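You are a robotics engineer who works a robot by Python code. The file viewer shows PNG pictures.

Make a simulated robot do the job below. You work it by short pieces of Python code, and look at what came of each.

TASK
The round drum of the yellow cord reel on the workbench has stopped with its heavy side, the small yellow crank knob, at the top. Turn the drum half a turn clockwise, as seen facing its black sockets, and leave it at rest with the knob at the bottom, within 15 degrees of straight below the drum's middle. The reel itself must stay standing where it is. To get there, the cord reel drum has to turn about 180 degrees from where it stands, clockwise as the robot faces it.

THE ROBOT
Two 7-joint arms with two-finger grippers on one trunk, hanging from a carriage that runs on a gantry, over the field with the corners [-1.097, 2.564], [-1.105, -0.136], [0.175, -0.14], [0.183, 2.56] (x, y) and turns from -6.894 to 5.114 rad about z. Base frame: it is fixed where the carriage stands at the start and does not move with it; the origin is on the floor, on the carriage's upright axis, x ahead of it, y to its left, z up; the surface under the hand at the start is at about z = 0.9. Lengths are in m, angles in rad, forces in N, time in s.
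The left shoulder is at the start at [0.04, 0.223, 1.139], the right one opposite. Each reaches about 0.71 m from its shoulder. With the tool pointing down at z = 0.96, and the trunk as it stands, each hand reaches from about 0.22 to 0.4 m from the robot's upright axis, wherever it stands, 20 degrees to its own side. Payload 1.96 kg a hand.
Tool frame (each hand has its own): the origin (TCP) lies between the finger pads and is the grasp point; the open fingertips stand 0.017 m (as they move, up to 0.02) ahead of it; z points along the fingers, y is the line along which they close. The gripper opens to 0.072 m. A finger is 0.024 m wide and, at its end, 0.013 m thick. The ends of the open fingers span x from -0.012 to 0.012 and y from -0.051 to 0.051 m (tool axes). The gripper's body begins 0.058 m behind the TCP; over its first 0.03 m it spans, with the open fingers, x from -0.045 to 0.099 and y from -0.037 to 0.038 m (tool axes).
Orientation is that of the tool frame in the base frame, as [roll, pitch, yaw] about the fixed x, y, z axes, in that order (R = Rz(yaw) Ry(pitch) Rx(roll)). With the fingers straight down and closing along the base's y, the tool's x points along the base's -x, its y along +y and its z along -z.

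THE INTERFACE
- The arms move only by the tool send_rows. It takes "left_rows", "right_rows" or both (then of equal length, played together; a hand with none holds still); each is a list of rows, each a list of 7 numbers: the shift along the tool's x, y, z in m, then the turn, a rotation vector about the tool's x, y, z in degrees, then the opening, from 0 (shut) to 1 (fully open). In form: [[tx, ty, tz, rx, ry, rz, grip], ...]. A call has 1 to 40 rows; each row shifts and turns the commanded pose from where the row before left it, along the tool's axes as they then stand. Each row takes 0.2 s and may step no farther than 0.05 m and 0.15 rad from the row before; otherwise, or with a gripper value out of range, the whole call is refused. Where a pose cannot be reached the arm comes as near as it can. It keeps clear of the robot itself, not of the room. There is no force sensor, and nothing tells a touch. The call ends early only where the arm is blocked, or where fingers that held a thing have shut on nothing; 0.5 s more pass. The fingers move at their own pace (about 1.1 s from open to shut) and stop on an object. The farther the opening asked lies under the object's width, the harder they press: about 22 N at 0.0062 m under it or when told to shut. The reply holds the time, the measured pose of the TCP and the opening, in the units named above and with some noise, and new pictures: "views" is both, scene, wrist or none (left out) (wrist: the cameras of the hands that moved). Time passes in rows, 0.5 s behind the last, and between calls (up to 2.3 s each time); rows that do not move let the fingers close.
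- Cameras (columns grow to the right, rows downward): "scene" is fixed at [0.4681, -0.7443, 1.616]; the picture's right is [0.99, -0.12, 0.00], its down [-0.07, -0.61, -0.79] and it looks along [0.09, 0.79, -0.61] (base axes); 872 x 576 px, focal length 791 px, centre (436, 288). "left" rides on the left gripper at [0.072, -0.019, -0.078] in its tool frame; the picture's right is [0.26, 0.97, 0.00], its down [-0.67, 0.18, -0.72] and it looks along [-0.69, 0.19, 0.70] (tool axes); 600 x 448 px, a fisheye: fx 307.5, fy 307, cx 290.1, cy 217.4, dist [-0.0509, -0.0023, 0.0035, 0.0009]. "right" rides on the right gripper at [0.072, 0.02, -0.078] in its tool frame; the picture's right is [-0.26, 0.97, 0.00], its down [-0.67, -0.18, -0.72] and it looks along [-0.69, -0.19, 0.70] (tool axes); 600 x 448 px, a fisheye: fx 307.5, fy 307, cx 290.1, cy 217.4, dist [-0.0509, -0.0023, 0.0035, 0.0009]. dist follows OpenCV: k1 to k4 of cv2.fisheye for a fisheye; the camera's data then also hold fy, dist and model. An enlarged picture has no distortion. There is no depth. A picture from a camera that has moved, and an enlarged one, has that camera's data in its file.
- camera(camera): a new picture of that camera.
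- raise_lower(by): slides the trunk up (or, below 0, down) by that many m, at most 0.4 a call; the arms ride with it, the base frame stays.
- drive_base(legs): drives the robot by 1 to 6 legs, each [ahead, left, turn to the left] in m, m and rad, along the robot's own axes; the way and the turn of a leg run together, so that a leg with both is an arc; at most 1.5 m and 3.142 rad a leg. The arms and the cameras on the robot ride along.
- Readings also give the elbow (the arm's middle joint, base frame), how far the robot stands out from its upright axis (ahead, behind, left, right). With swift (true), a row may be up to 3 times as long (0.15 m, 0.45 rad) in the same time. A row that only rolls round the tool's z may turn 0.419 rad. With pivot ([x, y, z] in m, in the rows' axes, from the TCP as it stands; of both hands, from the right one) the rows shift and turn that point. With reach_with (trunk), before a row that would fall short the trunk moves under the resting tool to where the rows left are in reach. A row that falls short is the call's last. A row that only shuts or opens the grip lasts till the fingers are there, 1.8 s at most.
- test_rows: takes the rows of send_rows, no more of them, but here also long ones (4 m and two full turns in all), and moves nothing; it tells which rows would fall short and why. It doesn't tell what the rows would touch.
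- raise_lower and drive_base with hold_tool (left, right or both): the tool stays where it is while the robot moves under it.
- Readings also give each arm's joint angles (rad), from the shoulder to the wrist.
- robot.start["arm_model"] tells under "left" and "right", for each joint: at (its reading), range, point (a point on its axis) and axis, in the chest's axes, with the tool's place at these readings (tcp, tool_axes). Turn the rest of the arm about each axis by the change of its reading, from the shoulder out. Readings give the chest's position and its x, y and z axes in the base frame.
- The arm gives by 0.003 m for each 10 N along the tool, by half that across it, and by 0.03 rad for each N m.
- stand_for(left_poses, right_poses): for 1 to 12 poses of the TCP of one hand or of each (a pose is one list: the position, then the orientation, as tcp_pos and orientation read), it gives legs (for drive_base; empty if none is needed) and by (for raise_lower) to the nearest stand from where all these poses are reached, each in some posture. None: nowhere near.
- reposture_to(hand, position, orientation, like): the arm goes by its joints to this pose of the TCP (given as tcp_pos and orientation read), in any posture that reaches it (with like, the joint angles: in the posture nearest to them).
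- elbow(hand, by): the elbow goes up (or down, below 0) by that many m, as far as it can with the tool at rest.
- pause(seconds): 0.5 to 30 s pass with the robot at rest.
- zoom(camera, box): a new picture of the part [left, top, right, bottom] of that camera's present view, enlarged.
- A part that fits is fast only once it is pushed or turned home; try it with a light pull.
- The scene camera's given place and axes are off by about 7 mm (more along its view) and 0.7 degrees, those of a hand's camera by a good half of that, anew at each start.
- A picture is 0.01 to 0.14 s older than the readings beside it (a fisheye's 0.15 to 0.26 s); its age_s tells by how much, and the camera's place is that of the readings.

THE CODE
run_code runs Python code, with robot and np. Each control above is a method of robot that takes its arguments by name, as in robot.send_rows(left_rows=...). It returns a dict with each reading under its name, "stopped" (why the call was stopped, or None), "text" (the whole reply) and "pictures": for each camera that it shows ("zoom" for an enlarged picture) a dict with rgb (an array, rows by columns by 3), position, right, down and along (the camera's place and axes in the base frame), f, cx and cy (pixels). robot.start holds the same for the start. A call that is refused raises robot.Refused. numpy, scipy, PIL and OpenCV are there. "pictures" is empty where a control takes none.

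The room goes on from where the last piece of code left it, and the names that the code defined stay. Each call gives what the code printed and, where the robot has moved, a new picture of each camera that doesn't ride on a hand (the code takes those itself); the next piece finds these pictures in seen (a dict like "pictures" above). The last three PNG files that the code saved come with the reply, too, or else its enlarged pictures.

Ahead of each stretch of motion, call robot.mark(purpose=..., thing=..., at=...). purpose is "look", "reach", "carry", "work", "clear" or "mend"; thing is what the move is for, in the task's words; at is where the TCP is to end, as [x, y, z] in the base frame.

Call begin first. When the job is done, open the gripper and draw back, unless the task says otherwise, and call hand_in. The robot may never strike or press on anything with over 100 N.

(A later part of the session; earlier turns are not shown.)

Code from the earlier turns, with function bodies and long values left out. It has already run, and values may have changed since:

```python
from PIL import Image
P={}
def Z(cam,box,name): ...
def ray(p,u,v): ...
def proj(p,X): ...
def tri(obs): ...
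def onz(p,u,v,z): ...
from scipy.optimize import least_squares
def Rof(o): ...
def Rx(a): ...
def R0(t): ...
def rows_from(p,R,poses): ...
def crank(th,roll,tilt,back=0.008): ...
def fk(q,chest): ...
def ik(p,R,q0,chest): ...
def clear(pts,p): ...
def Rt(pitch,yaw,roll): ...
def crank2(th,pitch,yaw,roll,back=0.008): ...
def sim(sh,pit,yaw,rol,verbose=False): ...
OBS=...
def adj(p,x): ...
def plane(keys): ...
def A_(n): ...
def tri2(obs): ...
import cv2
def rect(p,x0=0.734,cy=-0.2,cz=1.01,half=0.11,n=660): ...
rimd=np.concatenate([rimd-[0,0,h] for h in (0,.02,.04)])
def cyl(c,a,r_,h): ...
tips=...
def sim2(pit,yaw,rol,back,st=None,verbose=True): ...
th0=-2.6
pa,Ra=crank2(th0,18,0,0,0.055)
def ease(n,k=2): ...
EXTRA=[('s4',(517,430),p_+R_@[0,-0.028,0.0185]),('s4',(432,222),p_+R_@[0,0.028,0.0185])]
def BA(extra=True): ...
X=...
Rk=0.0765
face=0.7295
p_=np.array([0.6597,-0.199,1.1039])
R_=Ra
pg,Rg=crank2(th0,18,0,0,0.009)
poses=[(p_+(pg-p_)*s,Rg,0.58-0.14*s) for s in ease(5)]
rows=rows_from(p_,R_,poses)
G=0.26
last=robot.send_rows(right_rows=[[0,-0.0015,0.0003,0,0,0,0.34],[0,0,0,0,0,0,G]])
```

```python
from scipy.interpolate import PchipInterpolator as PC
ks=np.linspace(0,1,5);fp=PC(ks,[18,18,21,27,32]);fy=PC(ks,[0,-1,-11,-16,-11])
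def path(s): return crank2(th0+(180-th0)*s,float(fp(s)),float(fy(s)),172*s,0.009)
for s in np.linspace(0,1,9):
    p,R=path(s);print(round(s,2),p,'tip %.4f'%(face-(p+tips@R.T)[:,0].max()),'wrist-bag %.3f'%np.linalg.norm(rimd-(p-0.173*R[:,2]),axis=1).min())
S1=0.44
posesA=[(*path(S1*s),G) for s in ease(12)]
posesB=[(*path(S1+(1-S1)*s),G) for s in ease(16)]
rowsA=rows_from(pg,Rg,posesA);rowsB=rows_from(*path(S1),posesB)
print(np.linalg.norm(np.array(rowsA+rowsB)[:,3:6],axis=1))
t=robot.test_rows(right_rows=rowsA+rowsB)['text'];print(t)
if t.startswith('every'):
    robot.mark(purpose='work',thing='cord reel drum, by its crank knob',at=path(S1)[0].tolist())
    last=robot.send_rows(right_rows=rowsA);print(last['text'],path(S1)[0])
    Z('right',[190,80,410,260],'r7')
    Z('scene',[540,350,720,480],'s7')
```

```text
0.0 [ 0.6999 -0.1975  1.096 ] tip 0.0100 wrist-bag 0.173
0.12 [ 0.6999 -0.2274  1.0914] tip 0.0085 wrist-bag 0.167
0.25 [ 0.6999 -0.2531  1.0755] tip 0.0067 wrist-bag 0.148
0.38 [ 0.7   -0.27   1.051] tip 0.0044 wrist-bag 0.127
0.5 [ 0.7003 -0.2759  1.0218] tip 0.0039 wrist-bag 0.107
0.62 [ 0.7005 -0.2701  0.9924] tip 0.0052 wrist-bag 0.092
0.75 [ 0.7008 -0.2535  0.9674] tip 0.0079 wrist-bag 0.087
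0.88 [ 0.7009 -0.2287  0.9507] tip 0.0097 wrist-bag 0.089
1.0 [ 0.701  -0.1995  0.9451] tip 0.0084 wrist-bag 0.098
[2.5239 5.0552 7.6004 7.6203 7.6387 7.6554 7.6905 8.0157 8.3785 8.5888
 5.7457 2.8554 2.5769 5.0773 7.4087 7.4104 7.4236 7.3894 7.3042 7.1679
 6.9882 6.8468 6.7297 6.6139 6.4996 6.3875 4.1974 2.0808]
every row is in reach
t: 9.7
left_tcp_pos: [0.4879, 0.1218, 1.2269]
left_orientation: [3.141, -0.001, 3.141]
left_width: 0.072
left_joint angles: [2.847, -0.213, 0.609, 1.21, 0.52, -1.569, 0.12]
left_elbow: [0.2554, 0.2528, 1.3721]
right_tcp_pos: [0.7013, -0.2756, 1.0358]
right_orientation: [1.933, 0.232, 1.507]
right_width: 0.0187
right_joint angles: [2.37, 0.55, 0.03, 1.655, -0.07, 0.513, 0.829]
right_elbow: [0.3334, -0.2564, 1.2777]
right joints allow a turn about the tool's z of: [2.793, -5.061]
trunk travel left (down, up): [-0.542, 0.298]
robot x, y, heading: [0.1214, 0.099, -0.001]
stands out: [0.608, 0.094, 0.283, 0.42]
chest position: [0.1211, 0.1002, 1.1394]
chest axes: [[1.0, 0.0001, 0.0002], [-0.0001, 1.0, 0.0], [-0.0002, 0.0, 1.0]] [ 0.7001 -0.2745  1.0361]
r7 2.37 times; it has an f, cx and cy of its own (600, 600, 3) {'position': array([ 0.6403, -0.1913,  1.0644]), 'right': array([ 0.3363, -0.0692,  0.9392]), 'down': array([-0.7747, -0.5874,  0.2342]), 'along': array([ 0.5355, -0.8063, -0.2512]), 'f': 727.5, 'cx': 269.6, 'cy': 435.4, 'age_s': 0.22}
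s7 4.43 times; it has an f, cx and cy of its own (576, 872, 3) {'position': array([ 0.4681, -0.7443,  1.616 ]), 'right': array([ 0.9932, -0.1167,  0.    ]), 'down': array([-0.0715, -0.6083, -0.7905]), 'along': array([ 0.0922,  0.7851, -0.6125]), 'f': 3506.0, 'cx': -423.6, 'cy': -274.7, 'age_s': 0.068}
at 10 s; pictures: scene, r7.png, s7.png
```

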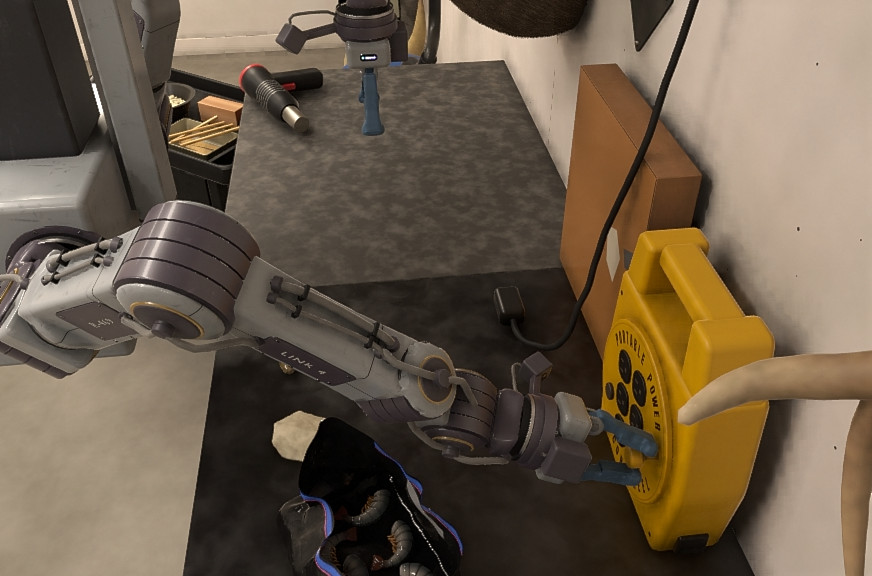

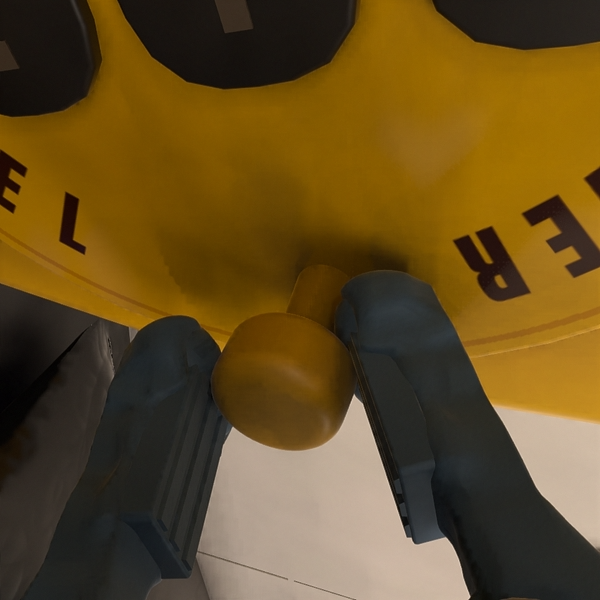

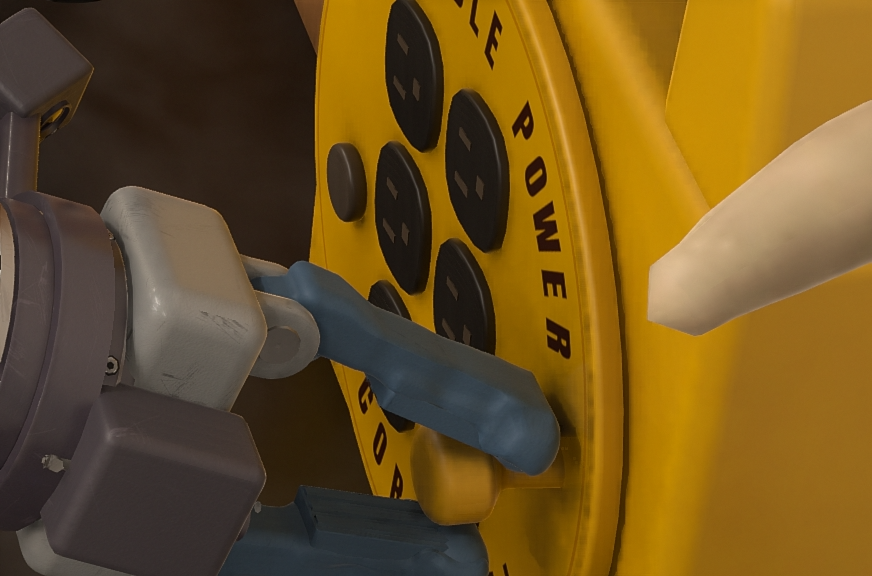

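```python
robot.mark(purpose='work',thing='cord reel drum, by its crank knob',at=path(1)[0].tolist())
last=robot.send_rows(right_rows=rowsB);print(last['text'],path(1)[0])
Z('right',[130,0,480,280],'r8')
Z('scene',[520,380,720,560],'s8')
```

```text
t: 13.6
left_tcp_pos: [0.4877, 0.1218, 1.2269]
left_orientation: [3.141, -0.001, 3.141]
left_width: 0.072
left_joint angles: [2.847, -0.213, 0.609, 1.21, 0.52, -1.569, 0.12]
left_elbow: [0.2554, 0.2528, 1.3721]
right_tcp_pos: [0.7003, -0.2009, 0.9439]
right_orientation: [2.925, -0.999, 0.062]
right_width: 0.0191
right_joint angles: [1.885, 0.74, 0.834, 1.573, 0.456, 0.613, 2.307]
right_elbow: [0.3589, -0.2812, 1.1837]
right joints allow a turn about the tool's z of: [1.745, -6.283]
trunk travel left (down, up): [-0.542, 0.298]
robot x, y, heading: [0.1214, 0.099, -0.001]
stands out: [0.607, 0.094, 0.283, 0.458]
chest position: [0.1208, 0.1001, 1.1394]
chest axes: [[1.0, 0.0001, 0.0], [-0.0001, 1.0, -0.0001], [0.0, 0.0001, 1.0]] [ 0.701  -0.1995  0.9451]
r8 1.10 times; it has an f, cx and cy of its own (600, 600, 3) {'position': array([ 0.6728, -0.2059,  1.0478]), 'right': array([-0.2573, -0.9602, -0.1083]), 'down': array([-0.9385,  0.2751, -0.2085]), 'along': array([ 0.23 ,  0.048, -0.972]), 'f': 339.4, 'cx': 262.4, 'cy': 451.4, 'age_s': 0.232}
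s8 3.20 times; it has an f, cx and cy of its own (576, 872, 3) {'position': array([ 0.4681, -0.7443,  1.616 ]), 'right': array([ 0.9932, -0.1167,  0.    ]), 'down': array([-0.0715, -0.6083, -0.7905]), 'along': array([ 0.0922,  0.7851, -0.6125]), 'f': 2532.1, 'cx': -152.8, 'cy': -294.4, 'age_s': 0.08}
at 14 s; pictures: scene, r8.png, s8.png
```

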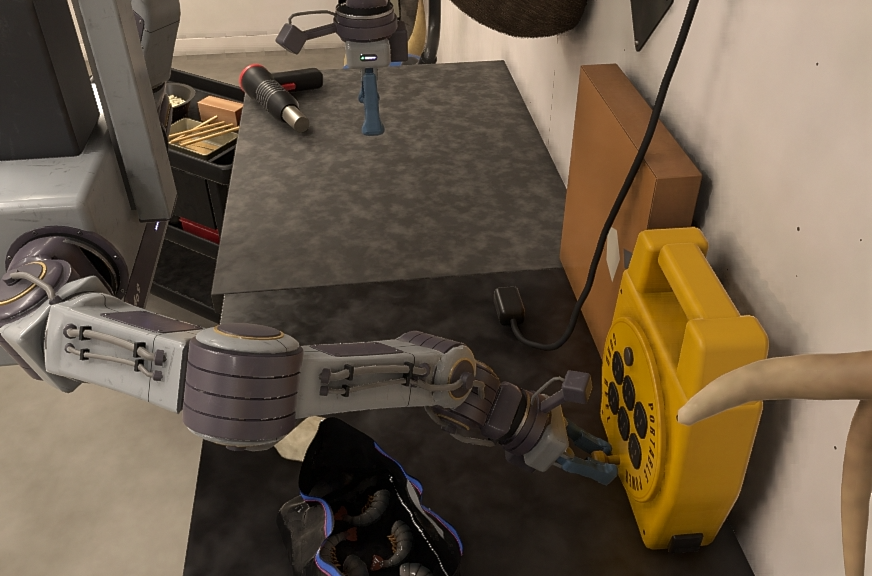

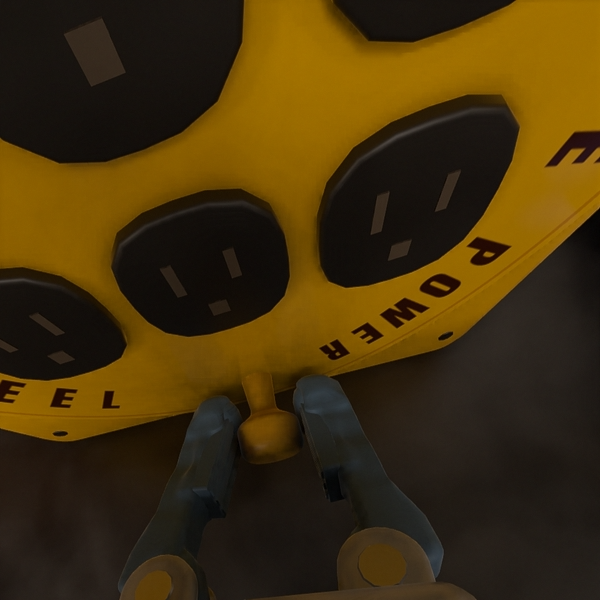

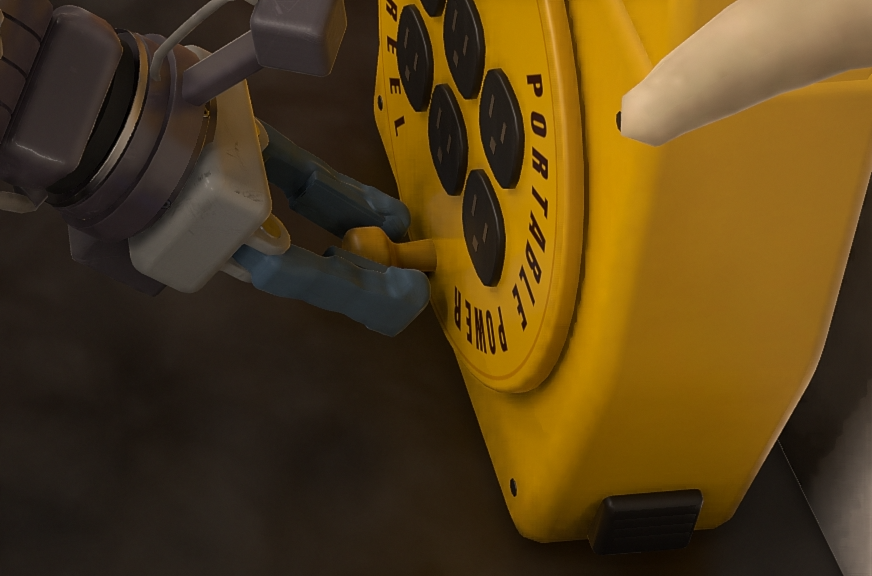

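```python
BRn=tri2([('s8',513,487),('r8',446,336)]);BLn=tri2([('s8',380,103),('r8',60,433.5)]);kb=tri2([('s8',366,249),('r8',270,436)])
print(BRn,X['BR']);print(BLn,X['BL']);print('knob head',kb)
for k,uv in(('BR',(513,487)),('BL',(380,103)),('TR',(620,121))): print(k,onz(A_('s8'),*uv,X[k][2])-X[k])
print('g',tri2([('s8',440,159),('r8',220,307)]),tri2([('s8',475,247),('r8',400,250)]))
pe,Re=path(1)
for d in [(0.03,0),(0.05,0.02),(0.06,0.05)]:
    p=pe-d[0]*Re[:,2]+[0,0,d[1]];print(p,np.linalg.norm(rimd-(p-0.173*Re[:,2]),axis=1).min())
```

```text
(array([ 0.73  , -0.2819,  0.9224]), [0.0012, 0.0012]) [ 0.7358 -0.2848  0.9213]
(array([ 0.7345, -0.1167,  0.9257]), [0.0006, 0.0006]) [ 0.7366 -0.1154  0.922 ]
knob head (array([ 0.7013, -0.2031,  0.9503]), [0.0006, 0.0006])
BR [-0.0041  0.004   0.    ]
BL [-0.0001  0.0026  0.    ]
TR [-0.0058  0.0029  0.    ]
g (array([ 0.7225, -0.2005,  0.9886]), [0.0007, 0.0007]) (array([ 0.7211, -0.2402,  0.9913]), [0.0008, 0.0008])
[ 0.676  -0.1947  0.961 ] 0.09293649168817074
[ 0.6594 -0.1915  0.9916] 0.10965872621315936
[ 0.6511 -0.1898  1.0269] 0.13952784605068552
at 14 s; pictures: none, as the robot has not moved
```

```python
pf=pe+np.array([-0.085,0.012,0.115]);ctrl=pe-0.055*Re[:,2]
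poses=[(pe,Re,0.5)]+[((1-s)**2*pe+2*s*(1-s)*ctrl+s*s*pf,Re,min(1,0.5+0.7*s)) for s in ease(8)]
rows=rows_from(pe,Re,poses)
t=robot.test_rows(right_rows=rows)['text'];print(t)
if t.startswith('every'):
    robot.mark(purpose='clear',thing='crank knob of the cord reel drum',at=pf.tolist())
    last=robot.send_rows(right_rows=rows);print(last['text'])
    Z('right',[130,0,480,280],'r9')
    Z('scene',[540,310,740,560],'s9')
```

```text
every row is in reach
t: 16.3
left_tcp_pos: [0.4877, 0.1218, 1.2269]
left_orientation: [3.141, -0.001, 3.141]
left_width: 0.072
left_joint angles: [2.845, -0.213, 0.609, 1.21, 0.52, -1.569, 0.12]
left_elbow: [0.2554, 0.2528, 1.3721]
right_tcp_pos: [0.6146, -0.1885, 1.0583]
right_orientation: [2.927, -0.999, 0.063]
right_width: 0.0718
right_joint angles: [2.285, 0.942, 0.953, 2.053, 0.998, 0.604, 2.587]
right_elbow: [0.298, -0.3202, 1.2401]
right joints allow a turn about the tool's z of: [0.349, -6.283]
trunk travel left (down, up): [-0.542, 0.298]
robot x, y, heading: [0.1214, 0.099, -0.001]
stands out: [0.522, 0.094, 0.283, 0.492]
chest position: [0.1209, 0.1002, 1.1393]
chest axes: [[1.0, 0.0001, 0.0], [-0.0001, 1.0, 0.0], [0.0, 0.0, 1.0]]
r9 1.10 times; it has an f, cx and cy of its own (600, 600, 3) {'position': array([ 0.5865, -0.194 ,  1.1622]), 'right': array([-0.2544, -0.9607, -0.1109]), 'down': array([-0.9389,  0.2729, -0.2099]), 'along': array([ 0.2319,  0.0507, -0.9714]), 'f': 339.4, 'cx': 262.4, 'cy': 451.4, 'age_s': 0.213}
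s9 2.30 times; it has an f, cx and cy of its own (576, 872, 3) {'position': array([ 0.4681, -0.7443,  1.616 ]), 'right': array([ 0.9932, -0.1167,  0.    ]), 'down': array([-0.0715, -0.6083, -0.7905]), 'along': array([ 0.0922,  0.7851, -0.6125]), 'f': 1823.1, 'cx': -34.0, 'cy': -50.7, 'age_s': 0.094}
at 16 s; pictures: scene, r9.png, s9.png
```

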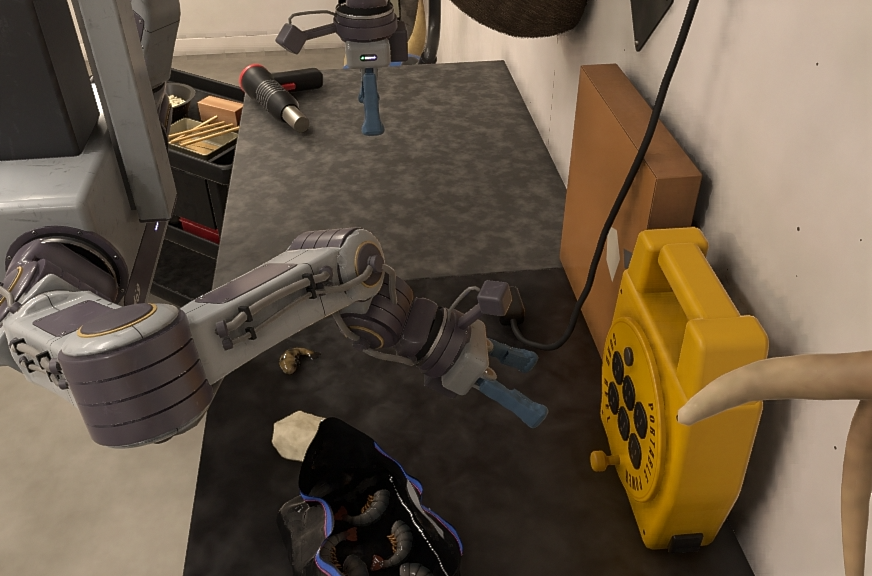

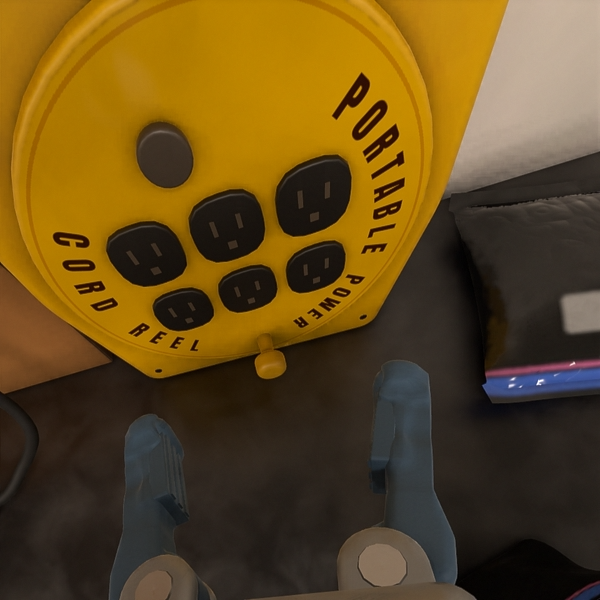

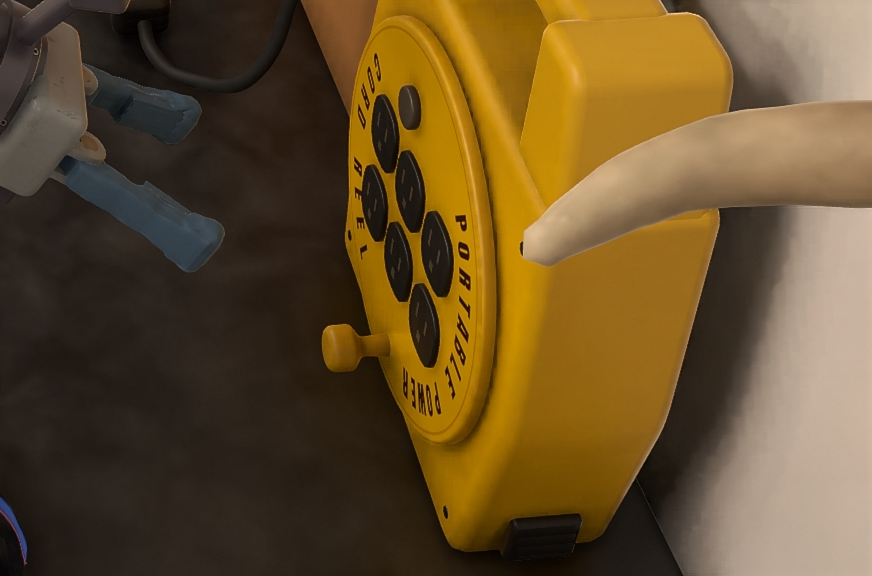

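```python
Z('scene',[520,380,720,560],'s10')
Z('left',[0,135,130,265],'l10')
a=rect(A_('l10'),x0=0.7265,cz=1.017);b=rect(A_('r9'),x0=0.7265,cz=1.017)
Image.fromarray(np.hstack([a,b])).save('rect.png')
g=lambda n:cv2.cvtColor(P[n]['rgb'][20:360,440:560],cv2.COLOR_RGB2GRAY).astype('f4')
print('drum shift px',cv2.phaseCorrelate(g('s8'),g('s10')))
br=tri2([('s9',446,512),('r9',363,317)])[0];bl=tri2([('s9',349,235),('r9',158,371)])[0];k=tri2([('s9',341,348),('r9',270,364)])[0]
u=(bl-br);u[2]=0;u/=np.linalg.norm(u);print(br,bl,k,'angle',np.degrees(np.arcsin((k-(br+bl)/2)@u/Rk)))
```

```text
s10 3.20 times; it has an f, cx and cy of its own (576, 872, 3) {'position': array([ 0.4681, -0.7443,  1.616 ]), 'right': array([ 0.9932, -0.1167,  0.    ]), 'down': array([-0.0715, -0.6083, -0.7905]), 'along': array([ 0.0922,  0.7851, -0.6125]), 'f': 2532.1, 'cx': -152.8, 'cy': -294.4, 'age_s': 0.094}
l10 1.89 times; it has an f, cx and cy of its own (600, 600, 3) {'position': array([0.4169, 0.1026, 1.3051]), 'right': array([-0.2625,  0.9649,  0.0006]), 'down': array([0.6748, 0.1831, 0.7149]), 'along': array([ 0.6897,  0.1881, -0.6992]), 'f': 581.1, 'cx': 939.4, 'cy': 359.2, 'age_s': 0.256}
drum shift px ((-0.024527100655518552, 0.20026363522148927), 0.9790915183667783)
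[ 0.7296 -0.2826  0.9228] [ 0.7359 -0.1121  0.9208] [ 0.703  -0.2016  0.9421] angle -3.9656266423873845
at 16 s; pictures: s10.png, l10.png, rect.png
```

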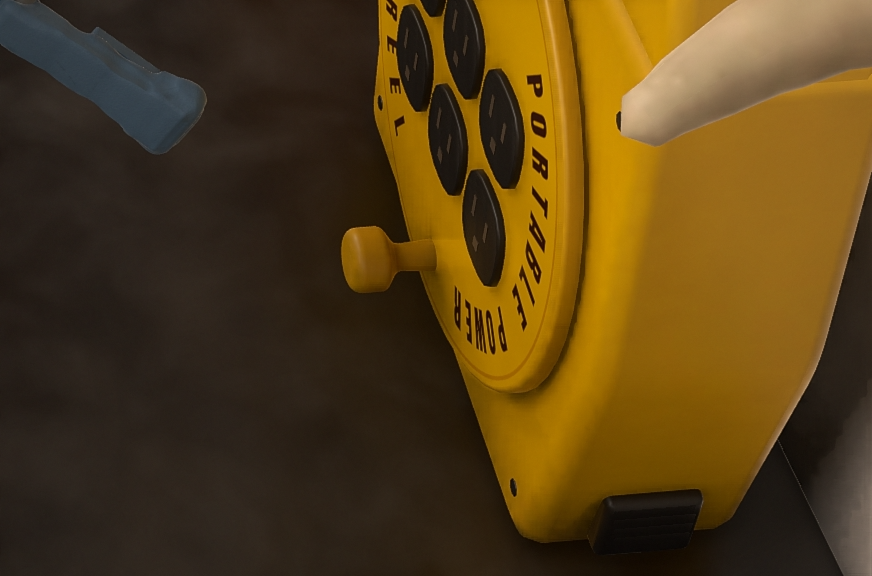

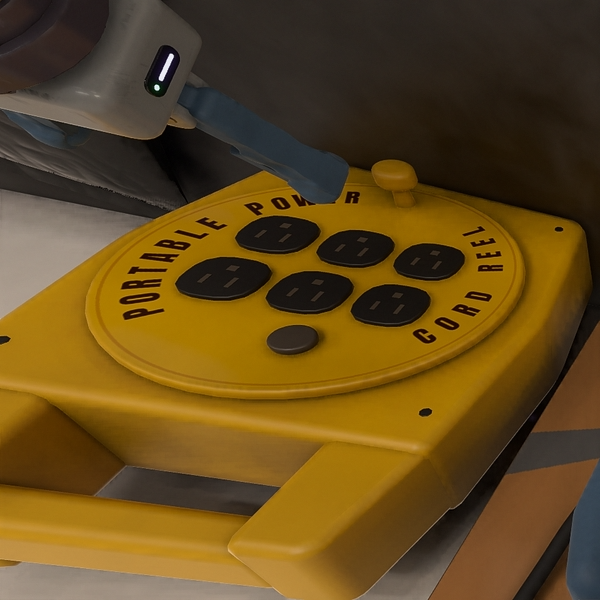

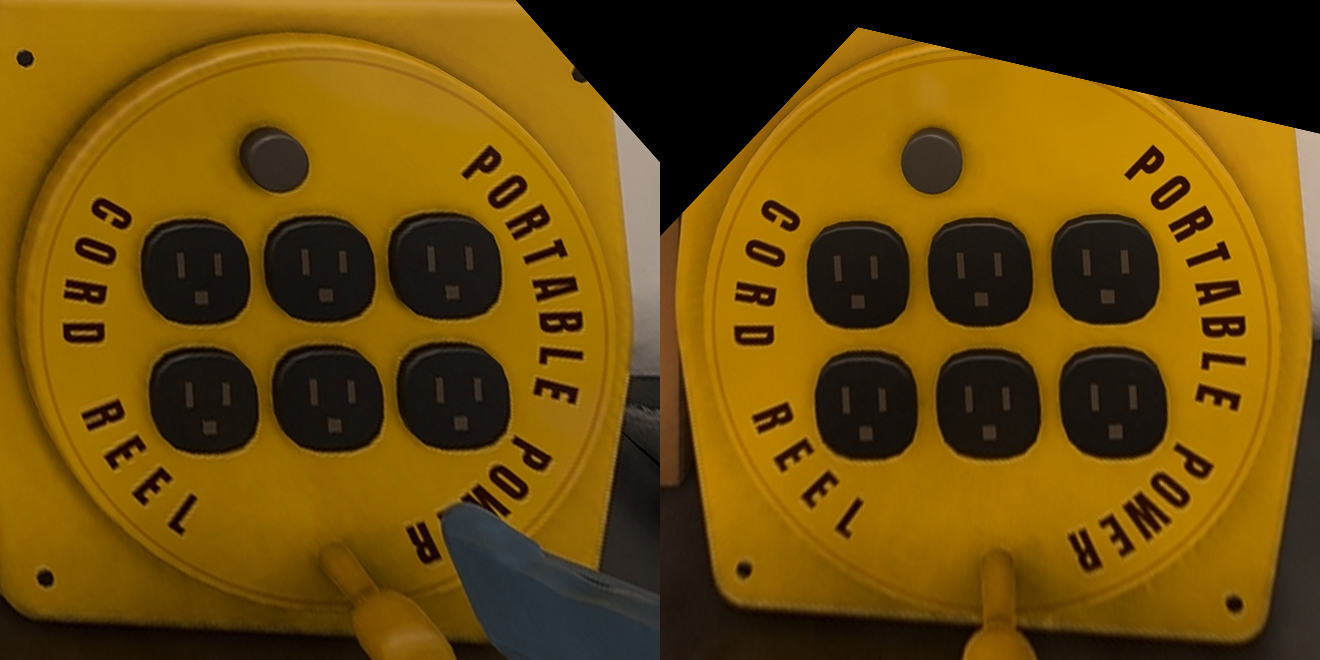

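Request:
hand_in()

```text
Handed in.
```

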